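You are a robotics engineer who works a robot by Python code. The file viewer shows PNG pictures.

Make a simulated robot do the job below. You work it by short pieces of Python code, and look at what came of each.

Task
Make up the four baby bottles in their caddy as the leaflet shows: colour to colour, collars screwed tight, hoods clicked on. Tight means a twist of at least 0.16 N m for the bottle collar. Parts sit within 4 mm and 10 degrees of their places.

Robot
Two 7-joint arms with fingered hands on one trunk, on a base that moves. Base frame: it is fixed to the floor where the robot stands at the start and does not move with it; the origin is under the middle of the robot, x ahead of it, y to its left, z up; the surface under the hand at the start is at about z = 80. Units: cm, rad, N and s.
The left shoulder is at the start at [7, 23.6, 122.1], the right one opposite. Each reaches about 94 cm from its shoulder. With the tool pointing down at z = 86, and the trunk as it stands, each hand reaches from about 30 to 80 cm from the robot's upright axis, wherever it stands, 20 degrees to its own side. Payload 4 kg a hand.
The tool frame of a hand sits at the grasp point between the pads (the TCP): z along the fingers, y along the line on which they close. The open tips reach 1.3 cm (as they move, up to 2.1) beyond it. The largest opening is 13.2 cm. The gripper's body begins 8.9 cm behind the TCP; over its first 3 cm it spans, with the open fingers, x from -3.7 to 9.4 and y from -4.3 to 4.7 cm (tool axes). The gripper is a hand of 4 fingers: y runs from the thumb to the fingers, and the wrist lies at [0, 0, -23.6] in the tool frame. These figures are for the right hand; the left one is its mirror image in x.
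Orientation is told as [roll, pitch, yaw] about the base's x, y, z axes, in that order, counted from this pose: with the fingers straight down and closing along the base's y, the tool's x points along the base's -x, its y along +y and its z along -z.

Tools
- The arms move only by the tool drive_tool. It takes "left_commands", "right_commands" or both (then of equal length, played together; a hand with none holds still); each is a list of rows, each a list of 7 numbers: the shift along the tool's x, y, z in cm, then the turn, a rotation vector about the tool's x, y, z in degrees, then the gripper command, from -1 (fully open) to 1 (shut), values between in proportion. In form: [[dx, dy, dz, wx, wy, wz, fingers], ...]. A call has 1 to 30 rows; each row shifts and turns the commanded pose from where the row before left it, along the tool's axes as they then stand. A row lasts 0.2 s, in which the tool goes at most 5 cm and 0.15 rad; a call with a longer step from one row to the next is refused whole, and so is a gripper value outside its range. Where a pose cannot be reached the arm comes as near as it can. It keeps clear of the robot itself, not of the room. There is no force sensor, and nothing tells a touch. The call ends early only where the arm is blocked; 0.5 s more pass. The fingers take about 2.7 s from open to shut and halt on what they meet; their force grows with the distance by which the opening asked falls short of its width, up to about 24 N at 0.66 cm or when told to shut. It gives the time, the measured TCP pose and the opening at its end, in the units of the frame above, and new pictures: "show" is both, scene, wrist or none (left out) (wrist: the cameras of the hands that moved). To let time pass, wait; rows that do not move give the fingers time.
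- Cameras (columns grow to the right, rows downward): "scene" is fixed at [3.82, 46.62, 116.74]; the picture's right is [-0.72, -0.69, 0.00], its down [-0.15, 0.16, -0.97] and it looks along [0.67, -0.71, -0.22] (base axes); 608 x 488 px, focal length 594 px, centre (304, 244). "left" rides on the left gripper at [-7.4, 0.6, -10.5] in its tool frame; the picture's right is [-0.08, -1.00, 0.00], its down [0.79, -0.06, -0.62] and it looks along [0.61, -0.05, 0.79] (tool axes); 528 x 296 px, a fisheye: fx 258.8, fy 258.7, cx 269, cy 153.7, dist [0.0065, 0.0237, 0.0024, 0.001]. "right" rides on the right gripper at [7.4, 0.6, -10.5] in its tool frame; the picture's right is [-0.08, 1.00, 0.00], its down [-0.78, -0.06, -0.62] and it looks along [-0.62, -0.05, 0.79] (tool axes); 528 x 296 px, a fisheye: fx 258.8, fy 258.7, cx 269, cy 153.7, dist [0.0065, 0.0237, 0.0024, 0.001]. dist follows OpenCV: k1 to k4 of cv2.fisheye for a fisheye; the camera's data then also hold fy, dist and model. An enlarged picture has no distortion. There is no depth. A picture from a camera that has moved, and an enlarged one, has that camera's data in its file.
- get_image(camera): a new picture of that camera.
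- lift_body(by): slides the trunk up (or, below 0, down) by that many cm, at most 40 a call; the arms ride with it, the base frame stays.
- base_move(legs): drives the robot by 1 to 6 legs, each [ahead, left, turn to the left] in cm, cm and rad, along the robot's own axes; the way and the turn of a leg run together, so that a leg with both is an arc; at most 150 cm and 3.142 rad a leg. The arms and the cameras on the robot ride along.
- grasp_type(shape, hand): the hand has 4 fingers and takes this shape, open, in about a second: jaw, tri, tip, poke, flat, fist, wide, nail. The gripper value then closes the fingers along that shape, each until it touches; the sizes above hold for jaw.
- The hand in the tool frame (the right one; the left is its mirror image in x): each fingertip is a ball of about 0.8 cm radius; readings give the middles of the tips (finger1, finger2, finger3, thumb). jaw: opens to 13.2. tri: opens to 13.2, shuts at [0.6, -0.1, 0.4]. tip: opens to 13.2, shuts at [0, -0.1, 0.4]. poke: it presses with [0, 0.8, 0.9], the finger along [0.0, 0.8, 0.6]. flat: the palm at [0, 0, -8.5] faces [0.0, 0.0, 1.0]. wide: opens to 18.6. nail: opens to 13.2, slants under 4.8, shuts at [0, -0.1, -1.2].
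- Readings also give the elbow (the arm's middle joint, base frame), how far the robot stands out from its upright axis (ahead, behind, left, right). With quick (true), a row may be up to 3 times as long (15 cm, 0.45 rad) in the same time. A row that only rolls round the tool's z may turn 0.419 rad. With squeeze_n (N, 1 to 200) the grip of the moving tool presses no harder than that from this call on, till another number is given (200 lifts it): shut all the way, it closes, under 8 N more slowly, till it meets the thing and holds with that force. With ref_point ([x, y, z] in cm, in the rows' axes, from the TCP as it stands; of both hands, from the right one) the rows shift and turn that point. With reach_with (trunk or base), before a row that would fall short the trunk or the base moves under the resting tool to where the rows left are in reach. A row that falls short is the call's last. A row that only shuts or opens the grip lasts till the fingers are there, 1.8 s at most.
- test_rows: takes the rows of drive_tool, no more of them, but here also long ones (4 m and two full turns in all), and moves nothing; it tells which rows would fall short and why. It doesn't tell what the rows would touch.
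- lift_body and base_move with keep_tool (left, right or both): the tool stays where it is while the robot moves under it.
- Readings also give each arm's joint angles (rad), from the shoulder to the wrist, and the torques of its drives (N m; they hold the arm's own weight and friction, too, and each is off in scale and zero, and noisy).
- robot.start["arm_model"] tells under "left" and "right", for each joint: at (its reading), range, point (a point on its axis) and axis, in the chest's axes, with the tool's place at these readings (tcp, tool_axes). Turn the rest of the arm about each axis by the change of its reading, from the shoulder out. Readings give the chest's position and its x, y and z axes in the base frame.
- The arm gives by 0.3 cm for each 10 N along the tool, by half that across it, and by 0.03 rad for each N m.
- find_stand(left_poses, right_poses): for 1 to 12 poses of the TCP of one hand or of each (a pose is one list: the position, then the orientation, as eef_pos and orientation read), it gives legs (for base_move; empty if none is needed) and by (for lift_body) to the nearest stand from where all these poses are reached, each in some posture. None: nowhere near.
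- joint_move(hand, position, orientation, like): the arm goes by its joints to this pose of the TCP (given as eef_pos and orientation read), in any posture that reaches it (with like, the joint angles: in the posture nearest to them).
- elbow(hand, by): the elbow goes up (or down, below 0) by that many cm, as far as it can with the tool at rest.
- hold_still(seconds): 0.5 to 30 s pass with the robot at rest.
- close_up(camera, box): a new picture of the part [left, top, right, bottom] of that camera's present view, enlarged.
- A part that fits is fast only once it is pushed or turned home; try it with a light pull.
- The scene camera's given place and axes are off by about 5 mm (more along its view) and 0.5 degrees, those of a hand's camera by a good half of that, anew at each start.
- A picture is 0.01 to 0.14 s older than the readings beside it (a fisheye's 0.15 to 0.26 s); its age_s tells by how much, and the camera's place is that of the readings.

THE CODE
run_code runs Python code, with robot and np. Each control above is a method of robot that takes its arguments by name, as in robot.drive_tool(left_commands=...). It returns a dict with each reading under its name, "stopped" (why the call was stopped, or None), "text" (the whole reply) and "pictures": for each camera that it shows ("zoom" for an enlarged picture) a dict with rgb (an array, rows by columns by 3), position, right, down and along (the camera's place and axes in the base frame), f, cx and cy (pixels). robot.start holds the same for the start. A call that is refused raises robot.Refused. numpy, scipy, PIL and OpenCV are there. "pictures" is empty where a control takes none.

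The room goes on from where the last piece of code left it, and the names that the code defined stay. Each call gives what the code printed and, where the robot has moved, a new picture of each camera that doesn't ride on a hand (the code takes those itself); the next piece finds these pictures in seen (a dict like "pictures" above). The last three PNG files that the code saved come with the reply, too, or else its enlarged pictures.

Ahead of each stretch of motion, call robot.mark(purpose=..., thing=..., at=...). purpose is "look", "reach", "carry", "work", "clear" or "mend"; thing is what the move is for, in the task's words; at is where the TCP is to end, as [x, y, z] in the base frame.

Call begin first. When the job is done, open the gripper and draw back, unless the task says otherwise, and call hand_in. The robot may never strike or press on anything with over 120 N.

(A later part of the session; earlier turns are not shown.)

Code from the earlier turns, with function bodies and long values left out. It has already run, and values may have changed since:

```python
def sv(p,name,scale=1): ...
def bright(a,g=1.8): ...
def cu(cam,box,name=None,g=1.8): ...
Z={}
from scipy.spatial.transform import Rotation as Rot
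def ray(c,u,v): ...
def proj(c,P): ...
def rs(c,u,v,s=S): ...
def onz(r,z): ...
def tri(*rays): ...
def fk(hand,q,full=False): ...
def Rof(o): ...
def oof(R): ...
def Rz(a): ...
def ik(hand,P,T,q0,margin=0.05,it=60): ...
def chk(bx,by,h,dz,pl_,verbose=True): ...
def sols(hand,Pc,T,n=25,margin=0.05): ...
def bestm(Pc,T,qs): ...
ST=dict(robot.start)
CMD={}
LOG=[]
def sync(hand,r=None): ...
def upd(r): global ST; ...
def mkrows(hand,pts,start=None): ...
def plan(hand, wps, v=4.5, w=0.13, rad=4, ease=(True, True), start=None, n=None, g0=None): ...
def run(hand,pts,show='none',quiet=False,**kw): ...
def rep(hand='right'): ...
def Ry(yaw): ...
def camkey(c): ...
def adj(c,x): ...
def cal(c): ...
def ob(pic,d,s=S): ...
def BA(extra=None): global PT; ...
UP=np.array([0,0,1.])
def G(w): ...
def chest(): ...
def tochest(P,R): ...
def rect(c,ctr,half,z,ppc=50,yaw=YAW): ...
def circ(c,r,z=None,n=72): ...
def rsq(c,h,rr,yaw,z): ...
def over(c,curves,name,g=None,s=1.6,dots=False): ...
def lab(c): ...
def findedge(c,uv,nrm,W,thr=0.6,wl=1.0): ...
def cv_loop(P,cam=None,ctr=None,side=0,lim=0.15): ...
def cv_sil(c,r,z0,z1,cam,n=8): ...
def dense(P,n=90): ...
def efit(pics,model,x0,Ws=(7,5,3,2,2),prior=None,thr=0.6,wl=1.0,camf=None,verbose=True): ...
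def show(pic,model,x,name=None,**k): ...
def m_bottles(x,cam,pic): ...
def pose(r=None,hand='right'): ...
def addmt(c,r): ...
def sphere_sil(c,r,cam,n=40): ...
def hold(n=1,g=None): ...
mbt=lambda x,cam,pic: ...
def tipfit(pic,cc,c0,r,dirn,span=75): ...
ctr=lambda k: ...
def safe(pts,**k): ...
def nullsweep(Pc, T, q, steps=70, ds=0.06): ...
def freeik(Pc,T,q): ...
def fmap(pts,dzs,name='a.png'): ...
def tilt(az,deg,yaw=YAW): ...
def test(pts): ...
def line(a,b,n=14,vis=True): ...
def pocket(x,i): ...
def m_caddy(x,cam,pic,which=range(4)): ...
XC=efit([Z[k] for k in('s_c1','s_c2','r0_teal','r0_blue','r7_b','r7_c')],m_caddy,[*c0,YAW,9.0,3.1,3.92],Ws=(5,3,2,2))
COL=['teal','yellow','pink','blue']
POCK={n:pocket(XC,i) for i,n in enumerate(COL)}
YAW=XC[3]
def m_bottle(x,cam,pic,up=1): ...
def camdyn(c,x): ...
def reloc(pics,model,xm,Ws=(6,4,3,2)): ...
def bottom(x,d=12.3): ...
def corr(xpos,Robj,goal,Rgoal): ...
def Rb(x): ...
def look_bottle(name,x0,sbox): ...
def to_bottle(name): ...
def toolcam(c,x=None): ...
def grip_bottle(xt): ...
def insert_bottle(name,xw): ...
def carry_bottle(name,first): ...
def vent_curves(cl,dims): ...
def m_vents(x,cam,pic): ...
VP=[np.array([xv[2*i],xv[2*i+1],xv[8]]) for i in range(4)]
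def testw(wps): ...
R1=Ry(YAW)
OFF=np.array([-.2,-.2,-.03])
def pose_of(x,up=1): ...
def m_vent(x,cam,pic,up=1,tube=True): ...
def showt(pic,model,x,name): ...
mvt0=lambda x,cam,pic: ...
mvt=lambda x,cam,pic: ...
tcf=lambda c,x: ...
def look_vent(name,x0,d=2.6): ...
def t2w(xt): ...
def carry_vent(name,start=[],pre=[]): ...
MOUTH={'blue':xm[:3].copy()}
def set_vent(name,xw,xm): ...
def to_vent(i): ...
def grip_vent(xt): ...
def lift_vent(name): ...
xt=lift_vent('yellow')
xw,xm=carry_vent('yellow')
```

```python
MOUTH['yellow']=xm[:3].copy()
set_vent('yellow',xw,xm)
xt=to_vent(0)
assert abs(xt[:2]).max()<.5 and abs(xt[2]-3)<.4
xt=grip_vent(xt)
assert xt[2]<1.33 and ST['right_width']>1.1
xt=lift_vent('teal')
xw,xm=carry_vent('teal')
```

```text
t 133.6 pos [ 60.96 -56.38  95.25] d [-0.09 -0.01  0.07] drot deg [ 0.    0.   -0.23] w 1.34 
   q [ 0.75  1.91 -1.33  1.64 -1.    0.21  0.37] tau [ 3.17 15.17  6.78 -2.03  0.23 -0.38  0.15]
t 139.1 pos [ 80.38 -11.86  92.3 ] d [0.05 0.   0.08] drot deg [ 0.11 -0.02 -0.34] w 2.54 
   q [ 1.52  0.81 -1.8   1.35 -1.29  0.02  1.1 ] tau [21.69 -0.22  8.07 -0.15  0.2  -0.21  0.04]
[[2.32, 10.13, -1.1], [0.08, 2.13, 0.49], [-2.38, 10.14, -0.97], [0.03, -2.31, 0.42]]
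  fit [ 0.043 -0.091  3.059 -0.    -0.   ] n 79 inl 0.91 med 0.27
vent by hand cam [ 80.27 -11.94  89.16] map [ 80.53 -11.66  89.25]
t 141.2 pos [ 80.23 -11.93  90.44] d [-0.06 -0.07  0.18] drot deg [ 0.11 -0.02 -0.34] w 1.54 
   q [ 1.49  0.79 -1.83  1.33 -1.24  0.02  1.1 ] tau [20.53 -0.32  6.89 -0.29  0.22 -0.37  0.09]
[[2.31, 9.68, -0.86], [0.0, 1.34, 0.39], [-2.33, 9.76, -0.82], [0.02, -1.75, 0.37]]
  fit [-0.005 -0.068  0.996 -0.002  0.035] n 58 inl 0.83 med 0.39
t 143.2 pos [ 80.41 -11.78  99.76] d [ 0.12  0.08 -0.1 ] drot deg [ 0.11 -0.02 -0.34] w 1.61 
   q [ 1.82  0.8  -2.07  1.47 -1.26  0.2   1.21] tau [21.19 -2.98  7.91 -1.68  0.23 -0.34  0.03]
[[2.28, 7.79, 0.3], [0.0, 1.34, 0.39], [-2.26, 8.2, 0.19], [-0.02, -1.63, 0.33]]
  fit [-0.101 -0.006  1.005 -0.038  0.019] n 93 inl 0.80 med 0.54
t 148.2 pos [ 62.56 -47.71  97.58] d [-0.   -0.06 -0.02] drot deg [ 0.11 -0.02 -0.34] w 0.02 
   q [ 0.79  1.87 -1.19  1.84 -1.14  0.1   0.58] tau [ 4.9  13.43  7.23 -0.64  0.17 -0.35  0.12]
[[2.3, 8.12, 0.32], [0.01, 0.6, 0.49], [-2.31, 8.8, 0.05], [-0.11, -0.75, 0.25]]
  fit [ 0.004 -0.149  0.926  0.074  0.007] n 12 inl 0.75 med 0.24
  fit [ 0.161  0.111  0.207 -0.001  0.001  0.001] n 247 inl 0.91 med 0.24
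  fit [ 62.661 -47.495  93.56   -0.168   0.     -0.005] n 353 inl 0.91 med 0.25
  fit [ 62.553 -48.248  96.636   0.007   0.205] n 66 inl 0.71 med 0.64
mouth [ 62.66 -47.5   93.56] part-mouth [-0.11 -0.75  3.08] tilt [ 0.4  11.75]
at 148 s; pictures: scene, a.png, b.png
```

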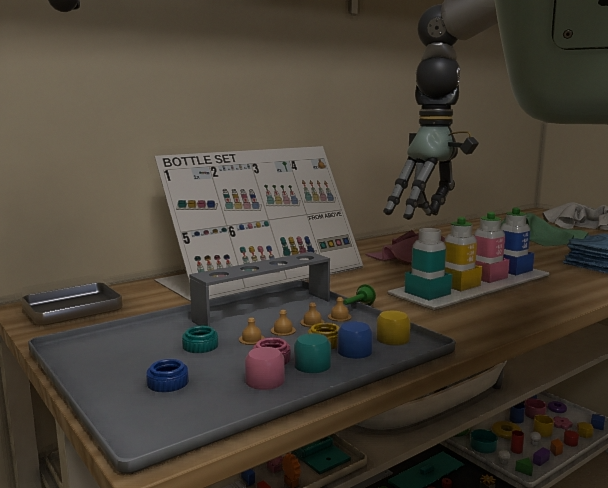

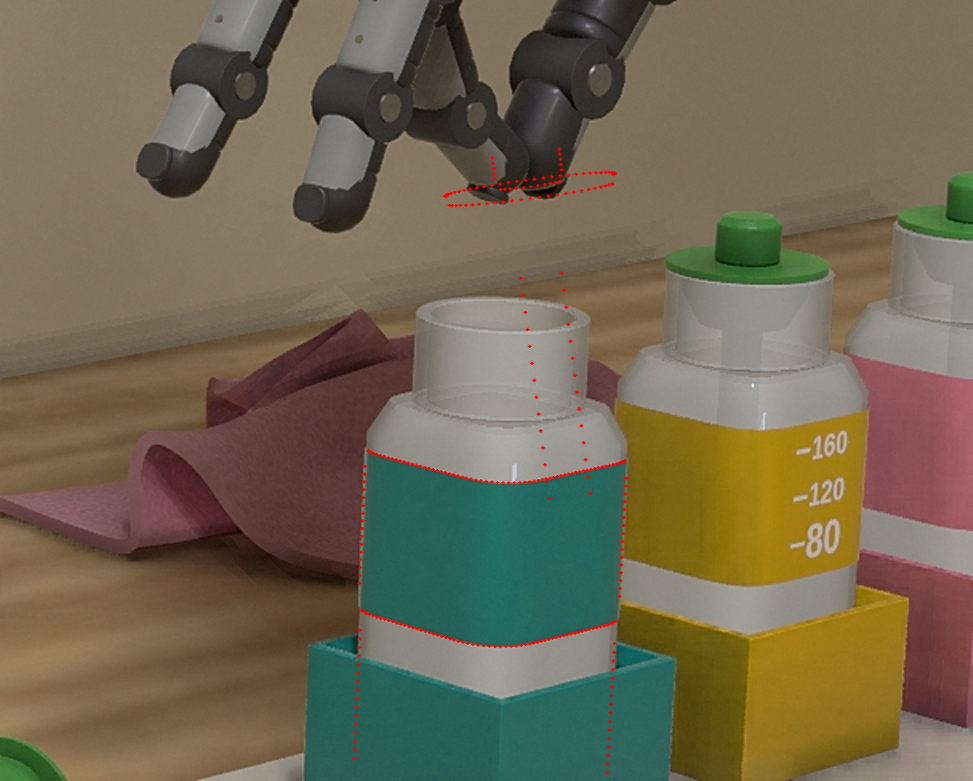

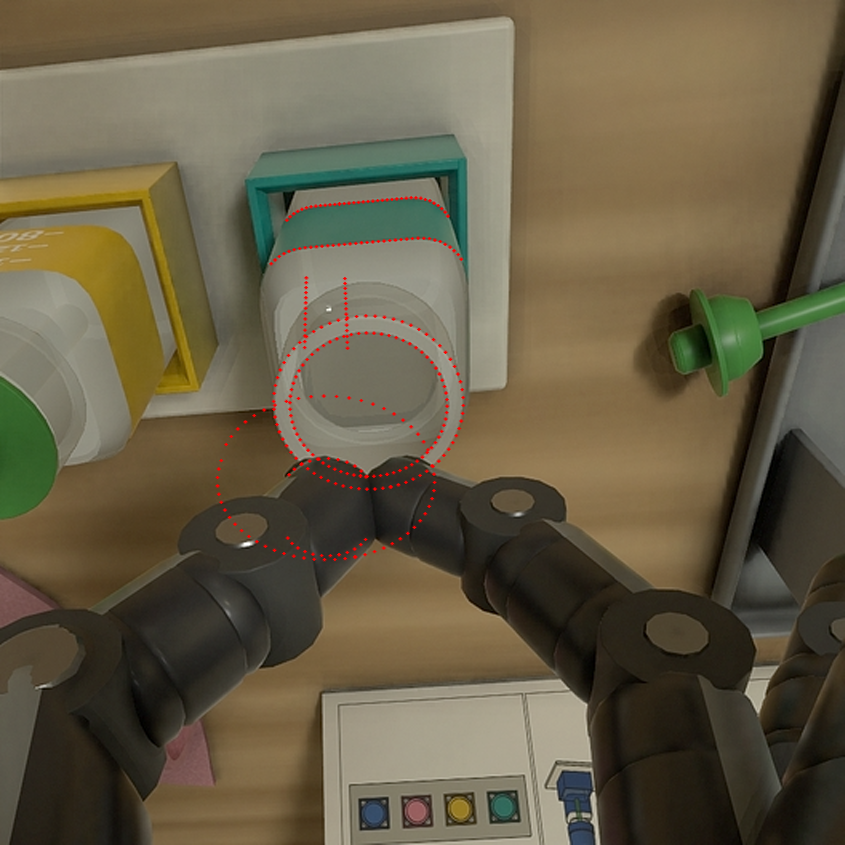

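```python
MOUTH['teal']=xm[:3].copy()
Z['f_r']=cu('right',[330,40,480,190],'a.png',1.3)
Z['f_s']=cu('scene',[300,265,400,345],'b.png')
Z['f_s2']=cu('scene',[170,240,420,400],'c.png')
print(LOG[-1][4],ST['chest position'])
```

```text
[0.785, 1.873, -1.194, 1.845, -1.143, 0.105, 0.585] [13.36, -0.88, 134.23]
at 148 s; pictures: a.png, b.png, c.png
```

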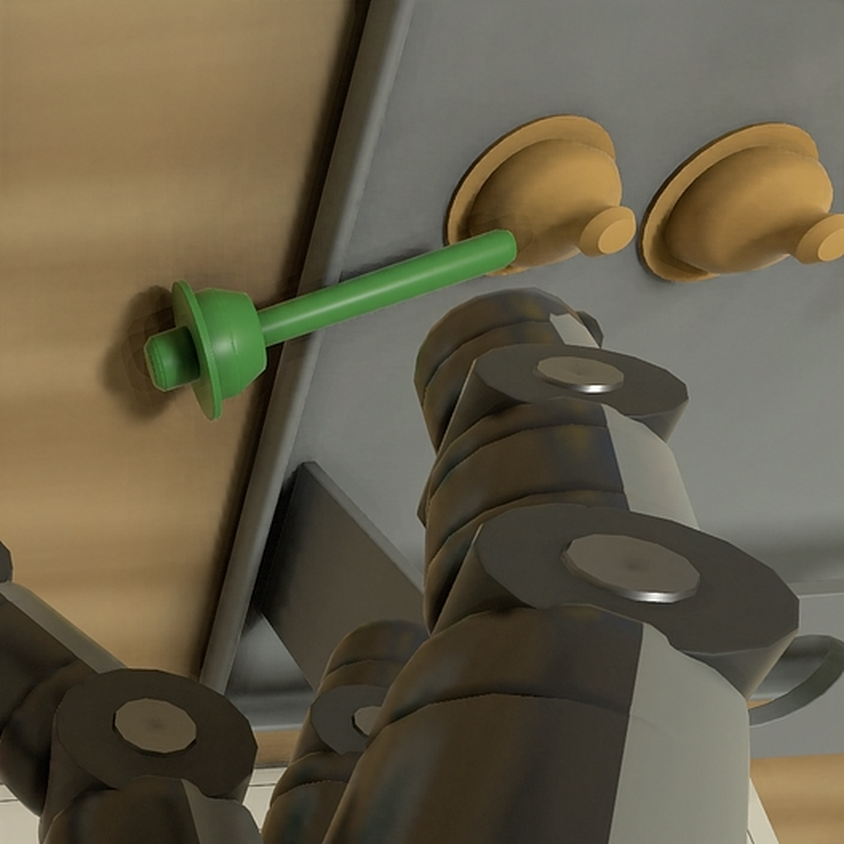

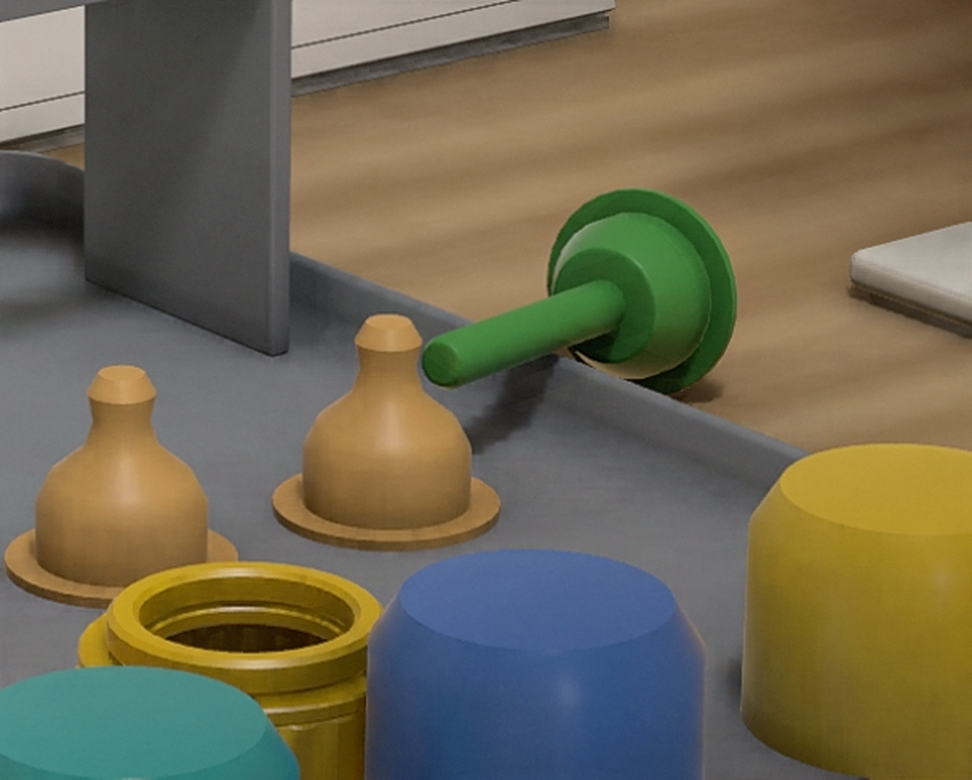

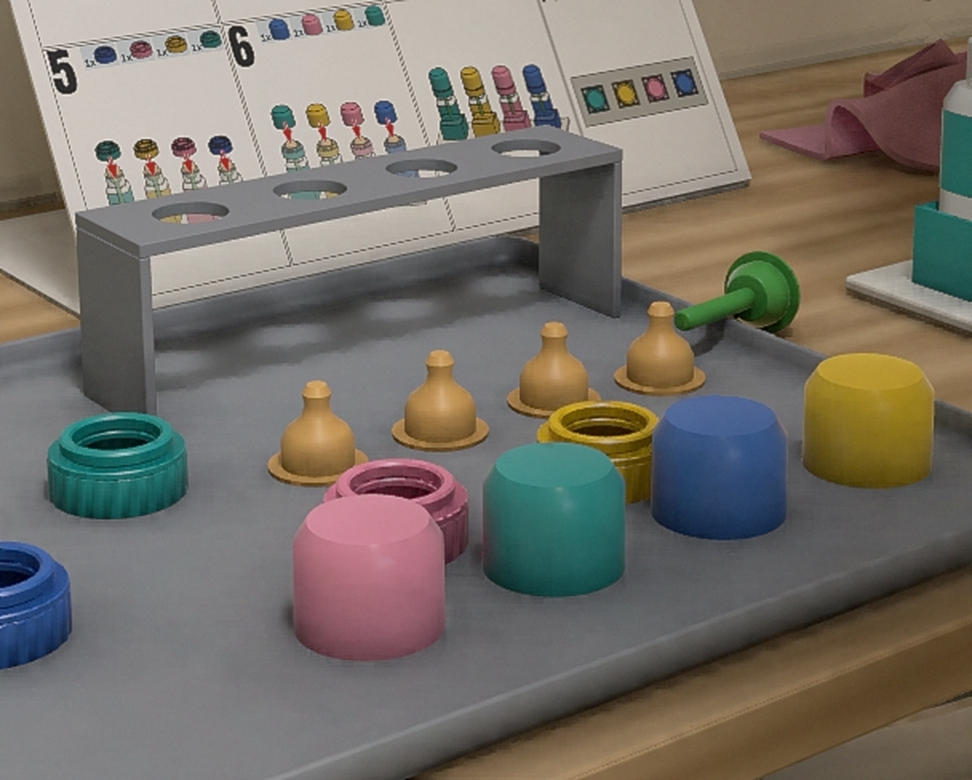

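```python
fr,fs=cal(Z['f_r']),cal(Z['f_s'])
tipv,e=tri(rs(fr,511,247),rs(fs,440,364)); hubv,e2=tri(rs(fr,257,329),rs(fs,603,305)); print(tipv,e,hubv,e2)
def frame(ax):
    ax=ax/np.linalg.norm(ax); a=np.cross([0.01,0.02,1.],ax) if abs(ax[2])<.95 else np.cross([0,1.,0],ax); a/=np.linalg.norm(a); return np.stack([a,np.cross(ax,a),ax],1)
def m_ventg(x,cam,pic):
    # x: flange-top centre, axis direction (towards knob)
    R=frame(np.array(x[3:6])); cl=R.T@(cam-x[:3]); o=np.zeros(3); sg=1 if cl[2]>0 else -1
    cs=[cv_loop(circ(o,1.99,0,n=60),cl,side=-sg,lim=0),cv_loop(circ(o,1.99,-.2,n=60),cl,side=sg,lim=0)]+cv_sil(o,.48,-2.0,-7.5,cl,20)
    return [(x[:3]+P@R.T,T@R.T,m) for P,T,m in cs]
ax=(hubv-tipv)/np.linalg.norm(hubv-tipv)
xf=efit([Z['f_r'],Z['f_s']],m_ventg,[*(hubv+ax*1.5),*ax],Ws=(9,7,5,3,2),prior=[9,9,9,1,1,1]); xf[3:]/=np.linalg.norm(xf[3:]); print(xf, np.linalg.norm(xf[:3]-tipv))
show(Z['f_r'],m_ventg,xf,'a.png');show(Z['f_s'],m_ventg,xf,'b.png');
for uv in[(330,268),(560,358),(790,448)]: print('tray rim',onz(rs(fs,*uv),81.7))
for uv in[(385,20),(310,300),(235,590)]: print('tray rim r',onz(rs(fr,*uv),81.7))
```

```text
[ 67.47 -28.84  82.93] [0.03 0.03] [ 68.43 -34.78  82.38] [0.02 0.02]
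  fit [ 68.768 -36.43   82.18    0.168  -0.981  -0.092] n 189 inl 0.96 med 0.24
[ 68.77 -36.43  82.18   0.17  -0.98  -0.09] 7.736167828155143
tray rim [ 75.06 -34.54  81.7 ]
tray rim [ 68.34 -33.39  81.7 ]
tray rim [ 62.24 -32.34  81.7 ]
tray rim r [ 61.71 -32.03  81.7 ]
tray rim r [ 68.25 -33.12  81.7 ]
tray rim r [ 78.13 -34.68  81.7 ]
at 148 s; pictures: a.png, b.png
```

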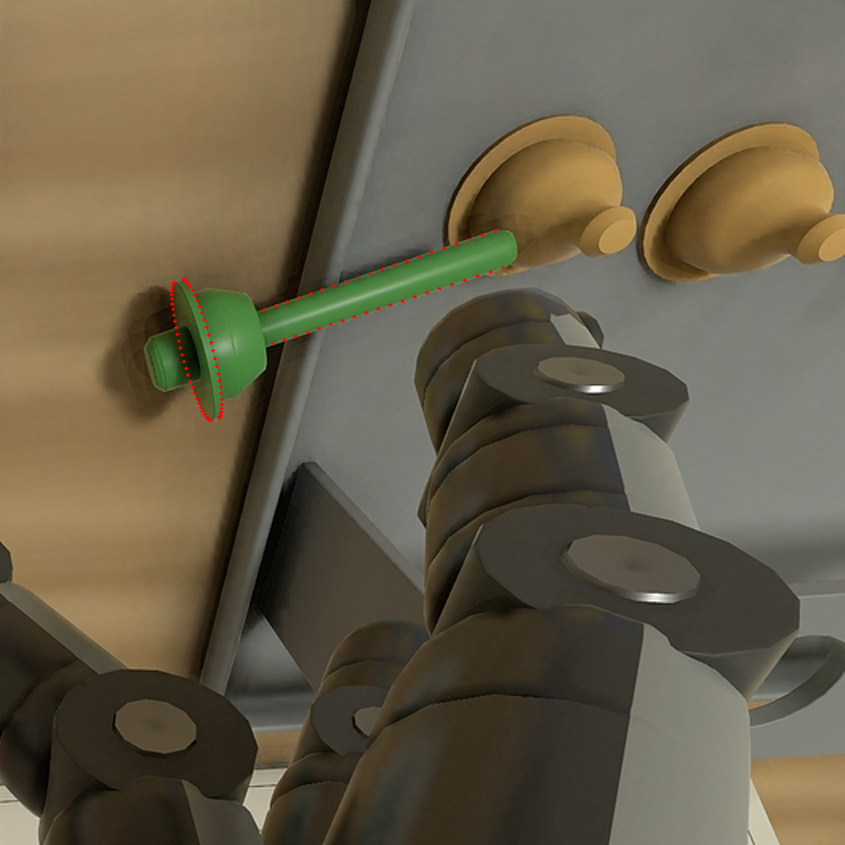

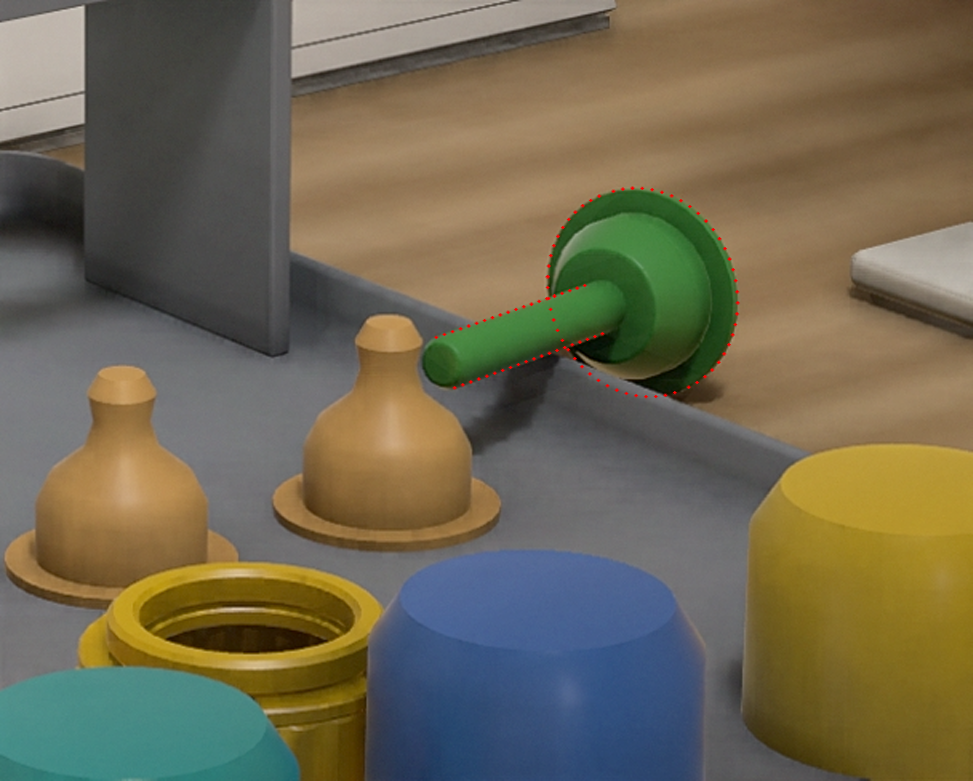

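```python
av=xf[3:]; ah=np.r_[av[:2],0]; ah/=np.linalg.norm(ah); A=xf[:3]-.97*av
def pickR(th):
    yt=np.cross(ah,UP); yt/=np.linalg.norm(yt); zt=-UP*np.cos(th)-ah*np.sin(th); return np.stack([np.cross(yt,zt),yt,zt],1)
def placeR(Rp,az):
    D=Rot.align_vectors([UP],[av])[0].as_matrix(); R=D@Rp; return Rz(az-np.arctan2(R[1,2],R[0,2]))@R
P,R=CMD['right']; m=MOUTH['teal']
for th in(15,22):
  Rp=pickR(np.radians(th)); print(Rp)
  Pp=A+OFF-Rp@[0,-.05,.43]
  for az in(-80,-60,-45):
    Rq=placeR(Rp,np.radians(az))
    w=[([66,-38,97],Ry(.8),0),(Pp-Rp[:,2]*7,Rp,0),(Pp,Rp,0),(Pp+[0,0,9],Rp,0),([65,-41,103],Rq,0),(m+[0,0,9],Rq,0),(m+[0,0,1],Rq,0),(m+[0,0,1]-Rq[:,2]*4+[0,0,3],Rq,0),([66,-32,95],R1,0),([67.7,-28,83],R1,0)]
    print(th,az,testw(w))
    s=sols('right',*tochest(m+[0,0,1],Rq),n=20); s.sort(key=lambda a:-a[2])
    for a in s[:2]: print('    ',a[0],round(a[2],2))
```

```text
[[ 0.16 -0.99 -0.04]
 [-0.95 -0.17  0.26]
 [-0.26  0.   -0.97]]
15 -80 right hand would fall short: row 5, 6, 7, 8, 9 (row 5: joint 1, 2, 5 at its end (1 is at the shoulder); short by 3.1 cm and 0.419 rad; another posture of the arm reaches the last pose; with reach_with the robot looks for a place from which the rows are in reac
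     [-0.   -0.17  0.45  1.74  1.33 -0.05  1.44] 0.13
     [-0.02 -0.12  0.39  1.73  1.39 -0.08  1.45] 0.08
15 -60 right hand would fall short: row 5, 6, 7, 8, 9 (row 5: joint 1, 2, 5 at its end (1 is at the shoulder); short by 3.1 cm and 0.419 rad; another posture of the arm reaches the last pose; with reach_with the robot looks for a place from which the rows are in reac
     [-0.32 -0.16  0.4   1.96  1.01 -0.18  1.53] 0.25
     [-0.39  0.07  0.18  1.93  1.27 -0.3   1.63] 0.19
15 -45 right hand would fall short: row 5, 6, 7, 8, 9 (row 5: joint 1, 2, 5 at its end (1 is at the shoulder); short by 3.2 cm and 0.471 rad; another posture of the arm reaches the last pose; with reach_with the robot looks for a place from which the rows are in reac
     [-0.62  0.07  0.28  2.03  0.91 -0.27  1.8 ] 0.47
     [-0.53 -0.15  0.47  2.05  0.66 -0.2   1.7 ] 0.26
[[ 0.16 -0.99 -0.06]
 [-0.91 -0.17  0.37]
 [-0.37  0.   -0.93]]
22 -80 right hand would fall short: row 5, 6, 7, 8, 9 (row 5: joint 1, 2, 5 at its end (1 is at the shoulder); short by 2.2 cm and 0.279 rad; another posture of the arm reaches the last pose; with reach_with the robot looks for a place from which the rows are in reac
     [ 0.07 -0.27  0.59  1.85  1.22 -0.11  1.29] 0.14
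     [ 0.08 -0.27  0.59  1.85  1.22 -0.11  1.29] 0.14
22 -60 right hand would fall short: row 5, 6, 7, 8, 9 (row 5: joint 1, 2, 5 at its end (1 is at the shoulder); short by 2.2 cm and 0.297 rad; another posture of the arm reaches the last pose; with reach_with the robot looks for a place from which the rows are in reac
     [-0.35 -0.06  0.33  2.03  1.13 -0.39  1.49] 0.34
     [-0.35 -0.04  0.31  2.03  1.15 -0.4   1.5 ] 0.32
22 -45 right hand would fall short: row 5, 6, 7, 8, 9 (row 5: joint 1, 2, 5 at its end (1 is at the shoulder); short by 2.3 cm and 0.314 rad; another posture of the arm reaches the last pose; with reach_with the robot looks for a place from which the rows are in reac
     [-0.6   0.    0.37  2.11  0.79 -0.43  1.74] 0.4
     [-0.69  0.36  0.1   2.08  1.16 -0.55  1.88] 0.31
at 148 s; pictures: scene
```

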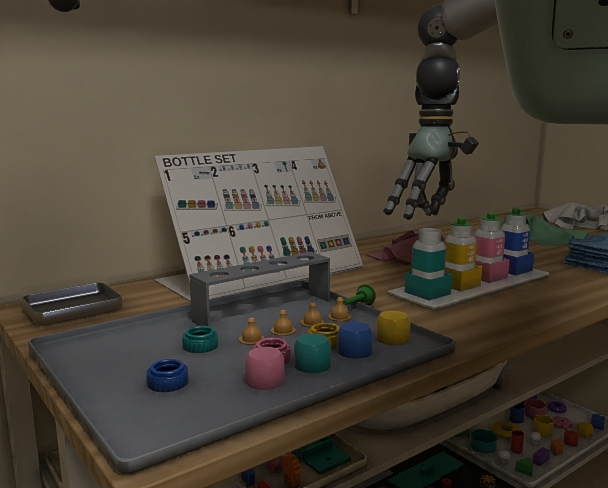

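```python
for th in(20,30,38):
  Rp=pickR(np.radians(th)); Pp=A+OFF-Rp@[0,-.05,.43]
  for az in(-50,-35,-20,0,20):
    Rq=placeR(Rp,np.radians(az)); 
    Rm=Rz(np.radians(az+80))@pickR(np.radians(-25))
    w=[([66,-38,97],Ry(.8),0),(Pp-Rp[:,2]*7,Rp,0),(Pp,Rp,0),(Pp+[0,0,7],Rp,0),([66,-39,97],Rm,0),([64,-44,103],Rq,0),(m+[0,0,9],Rq,0),(m+[0,0,1.5],Rq,0),(m+[0,0,1]-Rq[:,2]*4+[0,0,3],Rq,0),([66,-32,95],R1,0),([67.7,-28,83],R1,0)]
    print(th,az,testw(w)[:170])
```

```text
20 -50 right hand would fall short: row 6, 7, 8, 9, 10 (row 6: joint 1, 2, 5 at its end (1 is at the shoulder); short by 2.7 cm and 0.297 rad; another posture of the arm reaches
20 -35 right hand would fall short: row 10, 11 (row 10: joint 6 at its end (1 is at the shoulder); short by 9.3 cm and 1.693 rad; another posture of the arm reaches the last pos
20 -20 right hand would fall short: row 6, 7, 8, 9, 10, 11 (row 6: joint 7 at its end (1 is at the shoulder); short by 3.5 cm and 0.384 rad; another posture of the arm reaches t
20 0 right hand would fall short: row 6, 7, 8, 9, 10, 11 (row 6: joint 7 at its end (1 is at the shoulder); short by 3.8 cm and 0.419 rad; another posture of the arm reaches t
20 20 right hand would fall short: row 6, 7, 8, 9, 10, 11 (row 6: joint 5, 7 at its end (1 is at the shoulder); short by 3.7 cm and 0.419 rad; another posture of the arm reache
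30 -50 right hand would fall short: row 6, 7, 8, 9, 10 (row 6: joint 1, 2, 5 at its end (1 is at the shoulder); short by 1.4 cm and 0.122 rad; another posture of the arm reaches
30 -35 right hand would fall short: row 10, 11 (row 10: joint 6 at its end (1 is at the shoulder); short by 8.4 cm and 1.484 rad; another posture of the arm reaches the last pos
30 -20 right hand would fall short: row 6, 7, 8, 9, 10, 11 (row 6: joint 7 at its end (1 is at the shoulder); short by 2.3 cm and 0.209 rad; another posture of the arm reaches t
30 0 right hand would fall short: row 6, 7, 8, 9, 10, 11 (row 6: joint 5, 7 at its end (1 is at the shoulder); short by 2.2 cm and 0.192 rad; another posture of the arm reache
30 20 right hand would fall short: row 6, 7, 8, 9, 10, 11 (row 6: joint 5, 7 at its end (1 is at the shoulder); short by 2.6 cm and 0.227 rad; another posture of the arm reache
38 -50 right hand would fall short: row 8, 9, 10 (row 8: joint 1, 5 at its end (1 is at the shoulder); short by 2.6 cm and 0.017 rad; another posture of the arm reaches the last
38 -35 right hand would fall short: row 9, 10, 11 (row 9: joint 1, 5 at its end (1 is at the shoulder); short by 4.9 cm and 0.0 rad; another posture of the arm reaches the last 
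38 -20 right hand would fall short: row 6, 9, 10, 11 (row 6: joint 7 at its end (1 is at the shoulder); short by 0.6 cm and 0.035 rad; another posture of the arm reaches the las
38 0 right hand would fall short: row 6, 8, 9, 10, 11 (row 6: joint 5, 7 at its end (1 is at the shoulder); short by 0.6 cm and 0.052 rad; another posture of the arm reaches t
38 20 right hand would fall short: row 6, 7, 8, 9, 10, 11 (row 6: joint 5, 7 at its end (1 is at the shoulder); short by 0.9 cm and 0.07 rad; another posture of the arm reaches
at 148 s; pictures: scene
```

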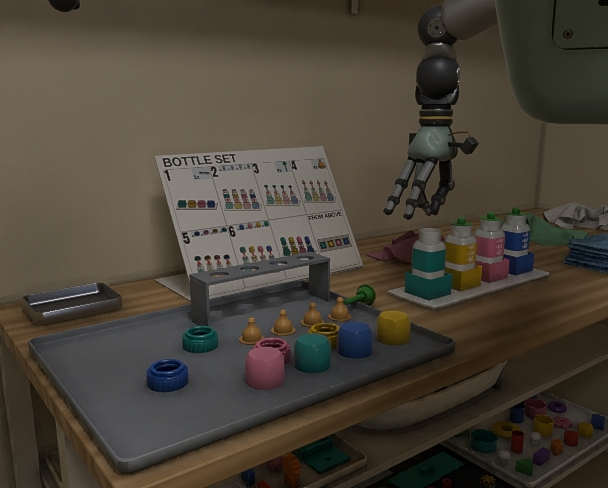

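```python
def sd_box(P,c,h,yaw=None):
    q=np.abs((P-c)@Rz(YAW if yaw is None else yaw))-h; return np.linalg.norm(np.maximum(q,0),axis=-1)+np.minimum(q.max(-1),0)
def sd_cyl(P,c,r,z0,z1):
    q=np.stack([np.linalg.norm(P[:,:2]-c[:2],axis=1)-r,np.abs(P[:,2]-(z0+z1)/2)-(z1-z0)/2],1); return np.linalg.norm(np.maximum(q,0),axis=-1)+np.minimum(q.max(-1),0)
E1=np.array([np.sin(YAW),-np.cos(YAW),0]); E2=np.array([np.cos(YAW),np.sin(YAW),0])
WORLD={'table':lambda P:P[:,2]-80.2}
for n in COL:
    c=MOUTH[n]
    WORLD['pocket '+n]=lambda P,c=POCK[n]:sd_box(P,c-[0,0,2],[3.1,3.1,2])
    WORLD['body '+n]=lambda P,c=c:sd_box(P,np.r_[c[:2],86],[1.3,1.3,4.2])-1.2
    WORLD['neck '+n]=lambda P,c=c:sd_cyl(P,c,2.05,90,93.6)
    if n!='teal': WORLD['top '+n]=lambda P,c=c:np.minimum(sd_cyl(P,c,2,93.6,93.8),sd_cyl(P,c,.8,93.6,94.85))
rk=(VP[0]+VP[3])/2
WORLD['rack']=lambda P:sd_box(P,np.r_[rk[:2],84.8],[2.95,12.7,4.25])
WORLD['tray rim']=lambda P:sd_box(P,np.array([68.3,-33.3,80.9]),[22,.4,.8])
WORLD['plate']=lambda P:sd_box(P,np.r_[XC[:2],80.7],[5.8,18.7,.5])
for i in(1,2,3,4): WORLD['teat%d'%i]=lambda P,c=PT['T%d'%i]:np.minimum(sd_cyl(P,c,1.5,80.7,82.6),sd_cyl(P,c,.6,80.7,84.15))
def handpts(w,shape='tip',side=None):
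    h=w/2; ch=[]
    def fin(x,h): return [(x,2.4,-9.5,1.1),(x,3.9+.5*h,-4.2-.2*h,1.25),(x,2.9+.7*h,-1.1-.12*h,1.1),(x,h+.8,.5,.85)]
    ch.append(fin(0,h))
    for x in(-2.3,2.3):
        if shape=='jaw': ch.append(fin(x,h if side is None else side))
        else: ch+= [[(x,2.4,-9.5,1.1),(x,6.3,-5.8,1.25),(x,8.3,-3,1.1),(x,10.1,-1.1,.85)],[(x,2.4,-9.5,1.1),(x,5.9,-5.4,1.25),(x,7.1,-2.2,1.1),(x,7.75,.4,.85)]]
    ch.append([(0,-2.4,-9.5,1.3),(0,-4.3-.5*h,-4.6-.1*h,1.3),(0,-2.3-.85*h,-1.8,1.15),(0,-h-.95,.35,.95)])
    ch+=[[(0,-1,-12,3.7),(0,1.2,-12,3.7)],[(0,0,-15,3.2),(0,0,-24,4.3)],[(4,.6,-12,1),(8.2,.6,-11.3,2.0)]]
    return np.vstack([np.linspace(a,b,5) for c in ch for a,b in zip(c[:-1],c[1:])])
def clear(P,R,H,skip=()):
    W=P+H[:,:3]@R.T; d={k:(f(W)-H[:,3]) for k,f in WORLD.items() if k not in skip}
    return sorted([(round(float(v.min()),2),k,tuple(H[v.argmin(),:3].round(0).tolist())) for k,v in d.items()])[:3]
print(E2@(np.array([74.17,-32.39,0])-rk),E1@(np.array([74.17,-32.39,0])-rk))
H=handpts(4.2)
for th in(20,30,38):
    Rp=pickR(np.radians(th)); print('v2',th,clear(A-Rp@[0,-.05,.43],Rp,H))
    for az in(-35,-42):
        Rq=placeR(Rp,np.radians(az)); print('   place',az,clear(m+[0,0,1.0]-Rq@[0,-.05,.43],Rq,H,skip=('neck teal',)))
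for th in(30,40,50):
    Rp=pickR(np.radians(th))@Rz(np.pi); print('v1',th,clear(A-Rp@[0,-.05,.43],Rp,H)); print('  knob',clear(A+1.75*av-Rp@[0,-.05,.43],Rp,handpts(2.8)))
```

```text
-2.971374618376118 12.476725044853206
v2 20 [(0.04, 'tray rim', (0.0, -3.0, 0.0)), (0.46, 'table', (2.0, 8.0, 0.0)), (1.71, 'plate', (2.0, 10.0, -1.0))]
   place -35 [(1.41, 'body yellow', (-2.0, 8.0, 0.0)), (1.56, 'neck yellow', (-2.0, 8.0, 0.0)), (1.92, 'top yellow', (-2.0, 8.0, 0.0))]
   place -42 [(2.19, 'body yellow', (-2.0, 8.0, 0.0)), (2.42, 'body teal', (0.0, -3.0, 0.0)), (2.52, 'neck yellow', (-2.0, 8.0, 0.0))]
v2 30 [(0.05, 'tray rim', (0.0, -3.0, 0.0)), (0.1, 'table', (2.0, 8.0, 0.0)), (1.36, 'plate', (2.0, 10.0, -1.0))]
   place -35 [(1.8, 'body yellow', (-2.0, 8.0, 0.0)), (1.94, 'neck yellow', (-2.0, 8.0, 0.0)), (1.94, 'top yellow', (2.0, 8.0, 0.0))]
   place -42 [(2.43, 'body teal', (0.0, -3.0, 0.0)), (2.57, 'top yellow', (2.0, 8.0, 0.0)), (2.58, 'body yellow', (-2.0, 8.0, 0.0))]
v2 38 [(-0.17, 'table', (2.0, 8.0, 0.0)), (0.05, 'tray rim', (0.0, -3.0, 0.0)), (0.93, 'body teal', (0.0, 1.0, -12.0))]
   place -35 [(1.63, 'top yellow', (2.0, 8.0, 0.0)), (2.11, 'body yellow', (-2.0, 8.0, 0.0)), (2.12, 'neck yellow', (2.0, 8.0, 0.0))]
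   place -42 [(2.29, 'top yellow', (2.0, 8.0, 0.0)), (2.44, 'body teal', (0.0, -3.0, 0.0)), (2.44, 'neck yellow', (2.0, 8.0, 0.0))]
v1 30 [(-1.58, 'rack', (2.0, 10.0, -1.0)), (0.02, 'tray rim', (0.0, 3.0, 0.0)), (0.1, 'table', (-2.0, 8.0, 0.0))]
  knob [(-0.07, 'table', (-2.0, 8.0, 0.0)), (0.06, 'rack', (2.0, 10.0, -1.0)), (0.75, 'tray rim', (2.0, 8.0, 0.0))]
v1 40 [(-1.31, 'rack', (2.0, 8.0, 0.0)), (-0.24, 'table', (-2.0, 8.0, 0.0)), (0.01, 'tray rim', (-2.0, 8.0, 0.0))]
  knob [(-0.4, 'table', (-2.0, 8.0, 0.0)), (0.34, 'rack', (2.0, 8.0, 0.0)), (0.58, 'body teal', (0.0, -1.0, -12.0))]
v1 50 [(-1.04, 'rack', (2.0, 8.0, 0.0)), (-0.52, 'table', (-2.0, 8.0, 0.0)), (-0.26, 'tray rim', (-2.0, 8.0, 0.0))]
  knob [(-0.68, 'table', (-2.0, 8.0, 0.0)), (0.52, 'body teal', (0.0, -1.0, -12.0)), (0.61, 'rack', (2.0, 8.0, 0.0))]
at 148 s; pictures: none, as the robot has not moved
```

```python
th=np.radians(27); Rp=pickR(th); Pp=A+OFF-Rp@[0,-.05,.43]
def slerp(Ra,Rb_,u): return Ra@Rot.from_rotvec(u*Rot.from_matrix(Ra.T@Rb_).as_rotvec()).as_matrix()
for lean in(0,6):
  for az in(-32,-35,-38,-41,-44):
    Rq=placeR(Rp,np.radians(az)); Rq=Rq@Rot.from_rotvec([0,-np.radians(lean),0]).as_matrix()
    Rm=Rz(np.radians(az+80))@pickR(np.radians(-15)); Pq=m+[0,0,1.0]-Rq@[0,-.05,.43]
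    w=[([66,-39,96],Ry(.8),0),(Pp-Rp[:,2]*7,Rp,0),(Pp,Rp,0),(Pp+[0,0,7],Rp,0),([66,-37,97],Rm,0),(Pq+[0,2,8.5],Rq,0),(Pq+[0,0,8],Rq,0),(Pq,Rq,0),(Pq-Rq[:,2]*3+[0,0,3],Rq,0),([66,-35,97],Rm,0),([67,-31,92],Ry(.9),0),([67.7,-28,87],R1,0),([67.7,-28,83],R1,0)]
    print(lean,az,np.degrees(np.arccos(-Rq[2,2])).round(),testw(w)[:150])
```

```text
0 -32 68.0 right hand would fall short: row 6, 7, 8, 9, 10 (row 6: the arm can't take that pose from this posture; short by 3.6 cm and 0.297 rad; another posture
0 -35 68.0 right hand would fall short: row 8 (row 8: joint 1 at its end (1 is at the shoulder); short by 1.0 cm and 0.0 rad; another posture of the arm reaches 
0 -38 68.0 every row is in reach
0 -41 68.0 right hand would fall short: row 6, 7, 8, 9, 10 (row 6: joint 1, 2, 5 at its end (1 is at the shoulder); short by 2.3 cm and 0.209 rad; another postur
0 -44 68.0 right hand would fall short: row 6, 7, 8, 9, 10 (row 6: joint 1, 2, 5 at its end (1 is at the shoulder); short by 2.3 cm and 0.209 rad; another postur
6 -32 62.0 right hand would fall short: row 6, 7, 8, 9, 10 (row 6: joint 4 at its end (1 is at the shoulder); short by 2.4 cm and 0.175 rad; another posture of t
6 -35 62.0 every row is in reach
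6 -38 62.0 every row is in reach
6 -41 62.0 right hand would fall short: row 6, 7, 8, 9, 10 (row 6: joint 5 at its end (1 is at the shoulder); short by 1.5 cm and 0.105 rad; another posture of t
6 -44 62.0 right hand would fall short: row 6, 7, 8, 9, 10 (row 6: joint 1, 2, 5 at its end (1 is at the shoulder); short by 0.9 cm and 0.07 rad; another posture
at 148 s; pictures: scene
```

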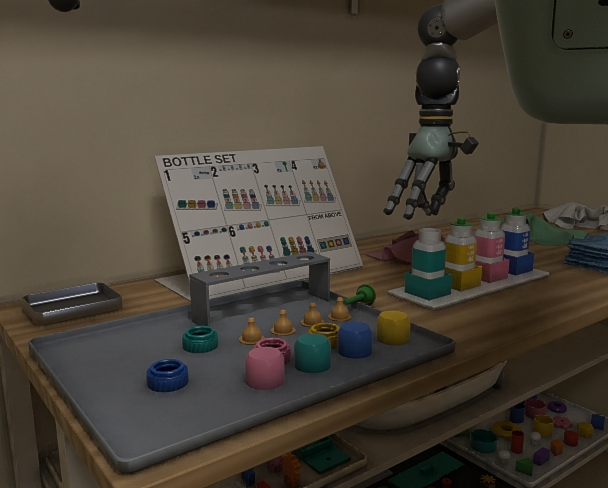

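```python
K=xf[:3]+.78*av; H=handpts(2.8)
def pickR1(th,skew,roll): return Rot.from_rotvec(ah*np.radians(roll)).as_matrix()@Rz(np.radians(skew))@pickR(np.radians(th))@Rz(np.pi)
for th in(28,33):
  for skew in(0,-3,-5):
    for roll in(0,3):
        Rp=pickR1(th,skew,roll); Pp=K-Rp@[0,-.08,.43]; c=[clear(Pp-Rp[:,2]*d,Rp,H) for d in(0,3,6)]
        print(th,skew,roll,'y_z %.2f'%Rp[2,1],[(a,b) for a,b,_ in c[0]],c[1][0][:2],c[2][0][:2])
Rp=pickR1(31,-3,2); Pp=K+OFF-Rp@[0,-.08,.43]
for az in(-25,-10,5):
    Rq=placeR(Rp,np.radians(az)); Pq=m+[0,0,1.0]-Rq@[0,-.08,.43]
    w=[([66,-42,97],Ry(-.8),0),(Pp-Rp[:,2]*7,Rp,0),(Pp,Rp,0),(Pp-Rp[:,2]*6,Rp,0),([67,-41,97],Ry(-.9),0),(Pq+[0,2,9.5],Rq,0),(Pq+[0,0,9],Rq,0),(Pq,Rq,0),(Pq-Rq[:,2]*3+[0,0,3],Rq,0),([66,-35,94],R1,0),([67.7,-28,87],R1,0),([67.7,-28,83],R1,0)]
    print(az,np.degrees(np.arccos(-Rq[2,2])).round(),testw(w)[:150],clear(Pq,Rq,H,skip=('neck teal',)))
    print('   ',bestm(*tochest(Pq,Rq),np.array([.3,1.2,-.8,1.8,0,0,.5])),bestm(*tochest(Pq+[0,0,9],Rq),np.array([.3,1.2,-.8,1.8,0,0,.5]))[0])
print(bestm(*tochest(Pp,Rp),np.array([.8,1.6,-1.2,1.7,-.6,0,1.8])))
```

```text
28 0 0 y_z 0.00 [(-0.03, 'rack'), (0.01, 'table'), (0.69, 'tray rim')] (1.31, 'rack') (1.26, 'body teal')
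28 0 3 y_z 0.05 [(0.02, 'rack'), (0.42, 'table'), (1.09, 'tray rim')] (1.23, 'neck teal') (0.99, 'body teal')
28 -3 0 y_z 0.00 [(0.01, 'table'), (0.43, 'rack'), (0.66, 'tray rim')] (1.56, 'neck teal') (1.4, 'body teal')
28 -3 3 y_z 0.05 [(0.41, 'table'), (0.45, 'rack'), (0.92, 'body teal')] (0.91, 'neck teal') (1.09, 'neck teal')
28 -5 0 y_z 0.00 [(0.01, 'table'), (0.66, 'tray rim'), (0.67, 'rack')] (1.35, 'neck teal') (1.49, 'neck teal')
28 -5 3 y_z 0.05 [(0.41, 'table'), (0.7, 'rack'), (0.78, 'body teal')] (0.7, 'neck teal') (1.03, 'neck teal')
33 0 0 y_z 0.00 [(-0.17, 'table'), (0.17, 'rack'), (0.85, 'tray rim')] (1.23, 'body teal') (0.37, 'body teal')
33 0 3 y_z 0.05 [(0.19, 'rack'), (0.24, 'table'), (0.6, 'body teal')] (0.79, 'neck teal') (0.07, 'body teal')
33 -3 0 y_z 0.00 [(-0.17, 'table'), (0.53, 'rack'), (0.8, 'body teal')] (1.04, 'neck teal') (0.46, 'body teal')
33 -3 3 y_z 0.05 [(0.24, 'table'), (0.3, 'body teal'), (0.55, 'rack')] (0.38, 'neck teal') (0.2, 'body teal')
33 -5 0 y_z 0.00 [(-0.17, 'table'), (0.62, 'body teal'), (0.78, 'rack')] (0.78, 'neck teal') (0.56, 'body teal')
33 -5 3 y_z 0.05 [(0.12, 'body teal'), (0.23, 'table'), (0.57, 'neck teal')] (0.11, 'neck teal') (0.3, 'body teal')
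-25 64.0 right hand would fall short: row 8, 9 (row 8: joint 3, 5 at its end (1 is at the shoulder); short by 2.3 cm and 0.017 rad; another posture of the arm  [(2.22, 'body teal', (0.0, -2.0, 0.0)), (3.9, 'neck yellow', (0.0, -3.0, -1.0)), (3.9, 'top yellow', (0.0, -3.0, -1.0))]
    (np.float64(-0.24624296353299785), array([ 1.52,  1.28, -2.81,  2.1 , -1.71, -1.85,  2.87])) 0.12993851833373837
-10 64.0 every row is in reach [(2.24, 'body teal', (0.0, -2.0, 0.0)), (3.15, 'top yellow', (0.0, -3.0, -2.0)), (3.18, 'neck yellow', (0.0, -3.0, -2.0))]
    (np.float64(-0.6082794810853862), array([ 2.45,  3.17, -2.12,  2.11, -0.55, -0.3 , -0.92])) 0.22405898615488312
5 64.0 every row is in reach [(2.23, 'body teal', (0.0, -2.0, 0.0)), (2.23, 'top yellow', (0.0, -4.0, -3.0)), (2.32, 'neck yellow', (0.0, -4.0, -3.0))]
    (np.float64(0.22953068779619665), array([ 0.67,  1.75, -2.34,  1.92,  1.24, -0.22, -0.07])) 0.36362804412181227
(np.float64(0.8021592744492677), array([ 0.99,  1.41, -1.76,  1.24, -0.66,  0.67,  1.78]))
at 148 s; pictures: scene
```

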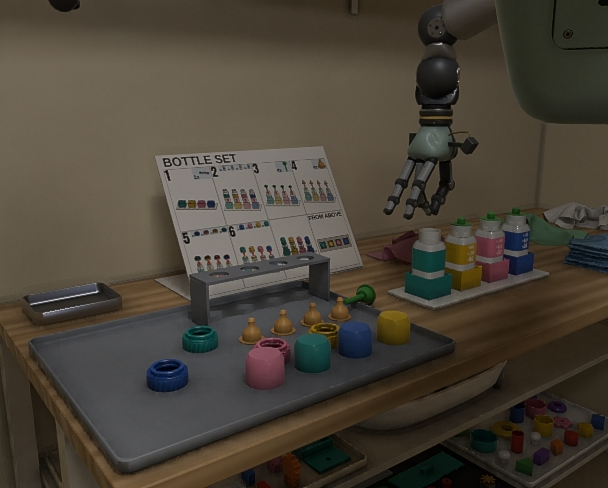

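```python
Rp=pickR1(27,-4,1); K=xf[:3]+.78*av; Pp=K+OFF-Rp@[0,-.08,.43]; dap=UP*np.cos(.2)+ah*np.sin(.2); g=G(2.7)
P,R=CMD['right']
pts=plan('right',[([66.5,-41,98],Ry(-.75),g),(Pp+dap*9,Rp,g),(Pp+dap*2.8,Rp,g)],v=3,w=.12,rad=3)
print(min(clear(p_,R_,handpts(2.8))[0] for p_,R_,_ in pts),len(pts))
robot.mark(purpose='mend',thing='fallen vent insert',at=list(Pp))
r=safe(pts+[pts[-1]]); print(r['right_fingertips'])
a=cu('right',[170,20,370,230]); P,R=CMD['right']
x0=np.r_[R.T@(xf[:3]+OFF-P),R.T@av]
xt=efit([a],m_ventg,x0,camf=tcf,prior=[9,9,9,.1,.1,.1],Ws=(15,12,9,7,5,3,2)); print(x0); showt(a,m_ventg,xt,'a.png')
s=cu('scene',[290,235,410,335],'b.png')
```

```text
(1.29, 'rack', (2.0, 8.0, 0.0)) 17
t 152.0 pos [ 68.87 -38.12  85.32] d [-0.01  0.01  0.11] drot deg [ 0.25  0.11 -0.15] w 2.9 
   q [ 0.64  1.49 -1.25  1.35 -0.86  0.53  1.75] tau [ 9.04 15.38  6.94 -0.65  0.48  0.    0.1 ]
[[2.3, 10.32, -1.26], [0.05, 2.28, 0.57], [-2.28, 10.2, -1.27], [0.03, -2.24, 0.3]]
  fit [ 0.112 -0.045  2.744 -0.879  0.076 -0.461] n 66 inl 0.80 med 0.36
[-0.03 -0.22  3.41 -0.93  0.07 -0.37]
at 152 s; pictures: scene, a.png, b.png
```

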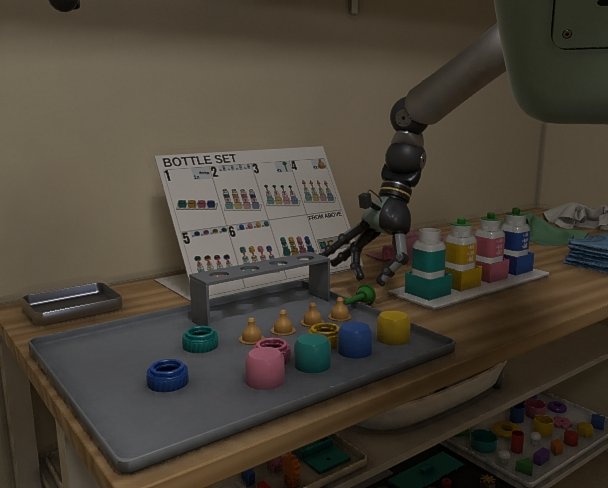

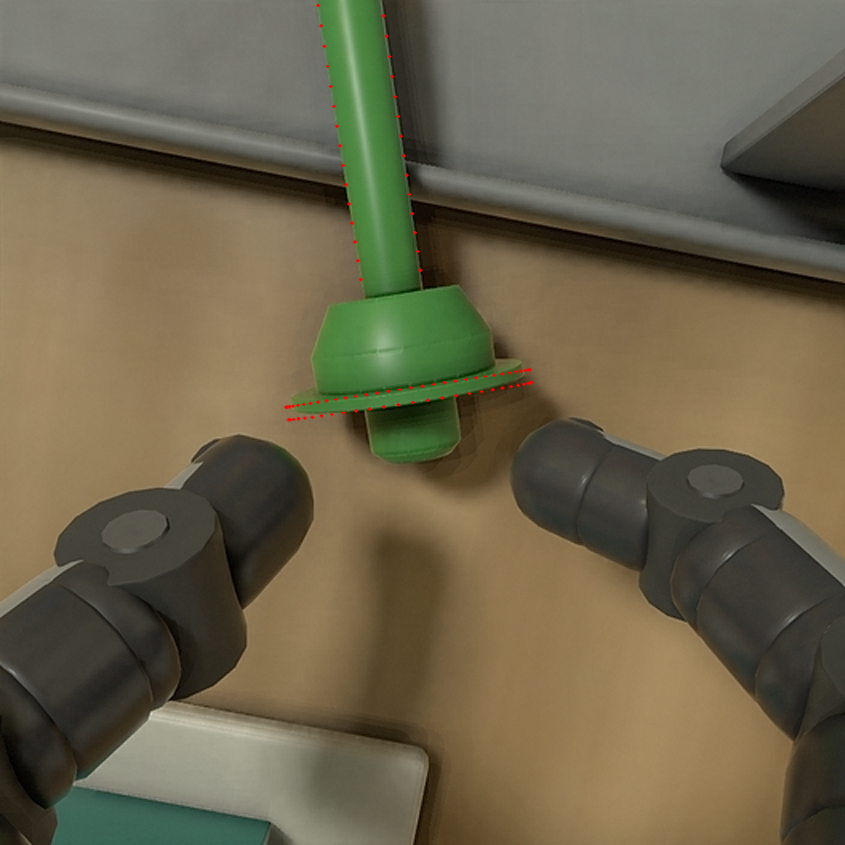

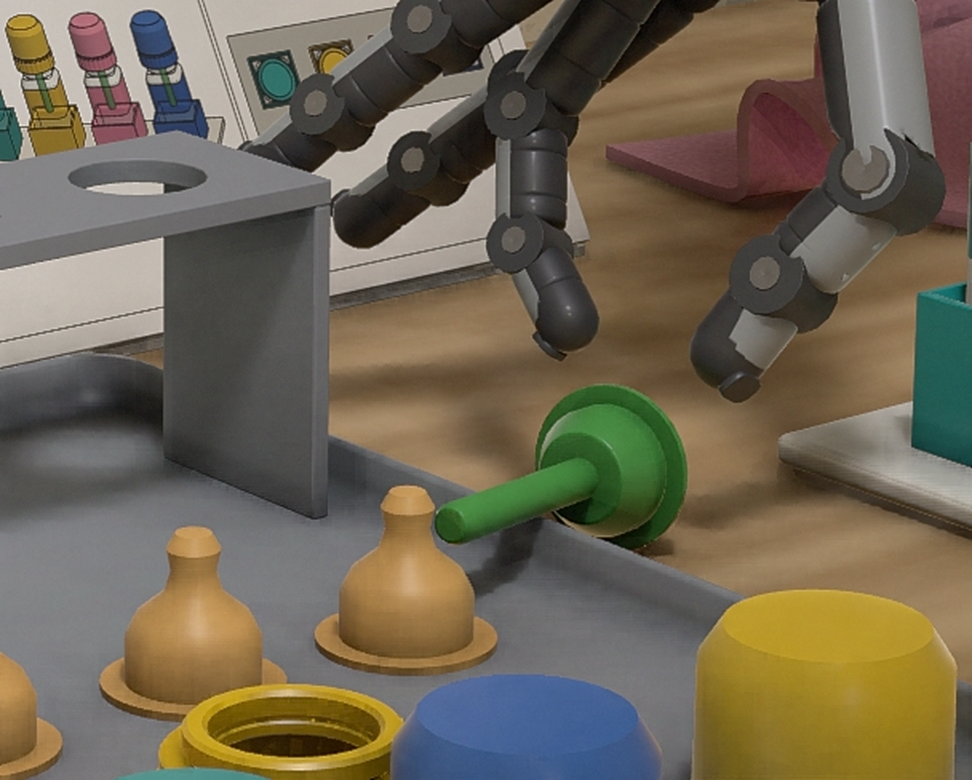

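```python
def cv_cone(r0,z0,r1,z1,cam,n=8):
    # silhouette of a cone frustum about z through the origin
    k=(r1-r0)/(z1-z0); D=np.hypot(*cam[:2]); rc=r0+k*(cam[2]-z0); a0=np.arctan2(cam[1],cam[0]); ok=abs(rc)<D; da=np.arccos(np.clip(rc/D,-1,1)); out=[]
    for s in(-1,1):
        e=np.array([np.cos(a0+s*da),np.sin(a0+s*da),0]); out.append(line(e*r0+[0,0,z0],e*r1+[0,0,z1],n,ok))
    return out
def m_ventside(x,cam,pic):
    R=frame(np.array(x[3:6])); cl=R.T@(cam-x[:3]); o=np.zeros(3); sg=1 if cl[2]>0 else -1
    cs=[cv_loop(circ(o,1.99,0,n=60),cl,side=1,lim=.2),cv_loop(circ(o,1.99,-.2,n=60),cl,side=1,lim=.2)]+cv_sil(o,.48,-2.0,-7.3,cl,20)+cv_sil(o,.786,.35,.8,cl,6)+cv_sil(o,1.55,-.4,-.75,cl,5)
    return [(x[:3]+P@R.T,T@R.T,m) for P,T,m in cs]
xf2=efit([s,Z['f_r']],m_ventg,xf,Ws=(4,3,2),prior=[9,9,9,1,1,1])
xt=efit([a],m_ventside,x0+[.1,.15,0,0,0,0],camf=tcf,prior=[9,9,.3,.005,.02,.005],Ws=(8,6,4,3,2)); print(x0); showt(a,m_ventside,xt,'a.png')
print('flange by hand cam',P+R@xt[:3],'map',xf[:3],R@xt[3:])
```

```text
fit [ 68.771 -36.428  82.176   0.168  -0.981  -0.092] n 188 inl 0.97 med 0.25
  fit [ 0.025 -0.086  3.31  -0.927  0.071 -0.369] n 93 inl 0.86 med 0.21
[-0.03 -0.22  3.41 -0.93  0.07 -0.37]
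flange by hand cam [ 68.7  -36.61  82.27] map [ 68.77 -36.43  82.18] [ 0.17 -0.98 -0.09]
at 152 s; pictures: a.png
```

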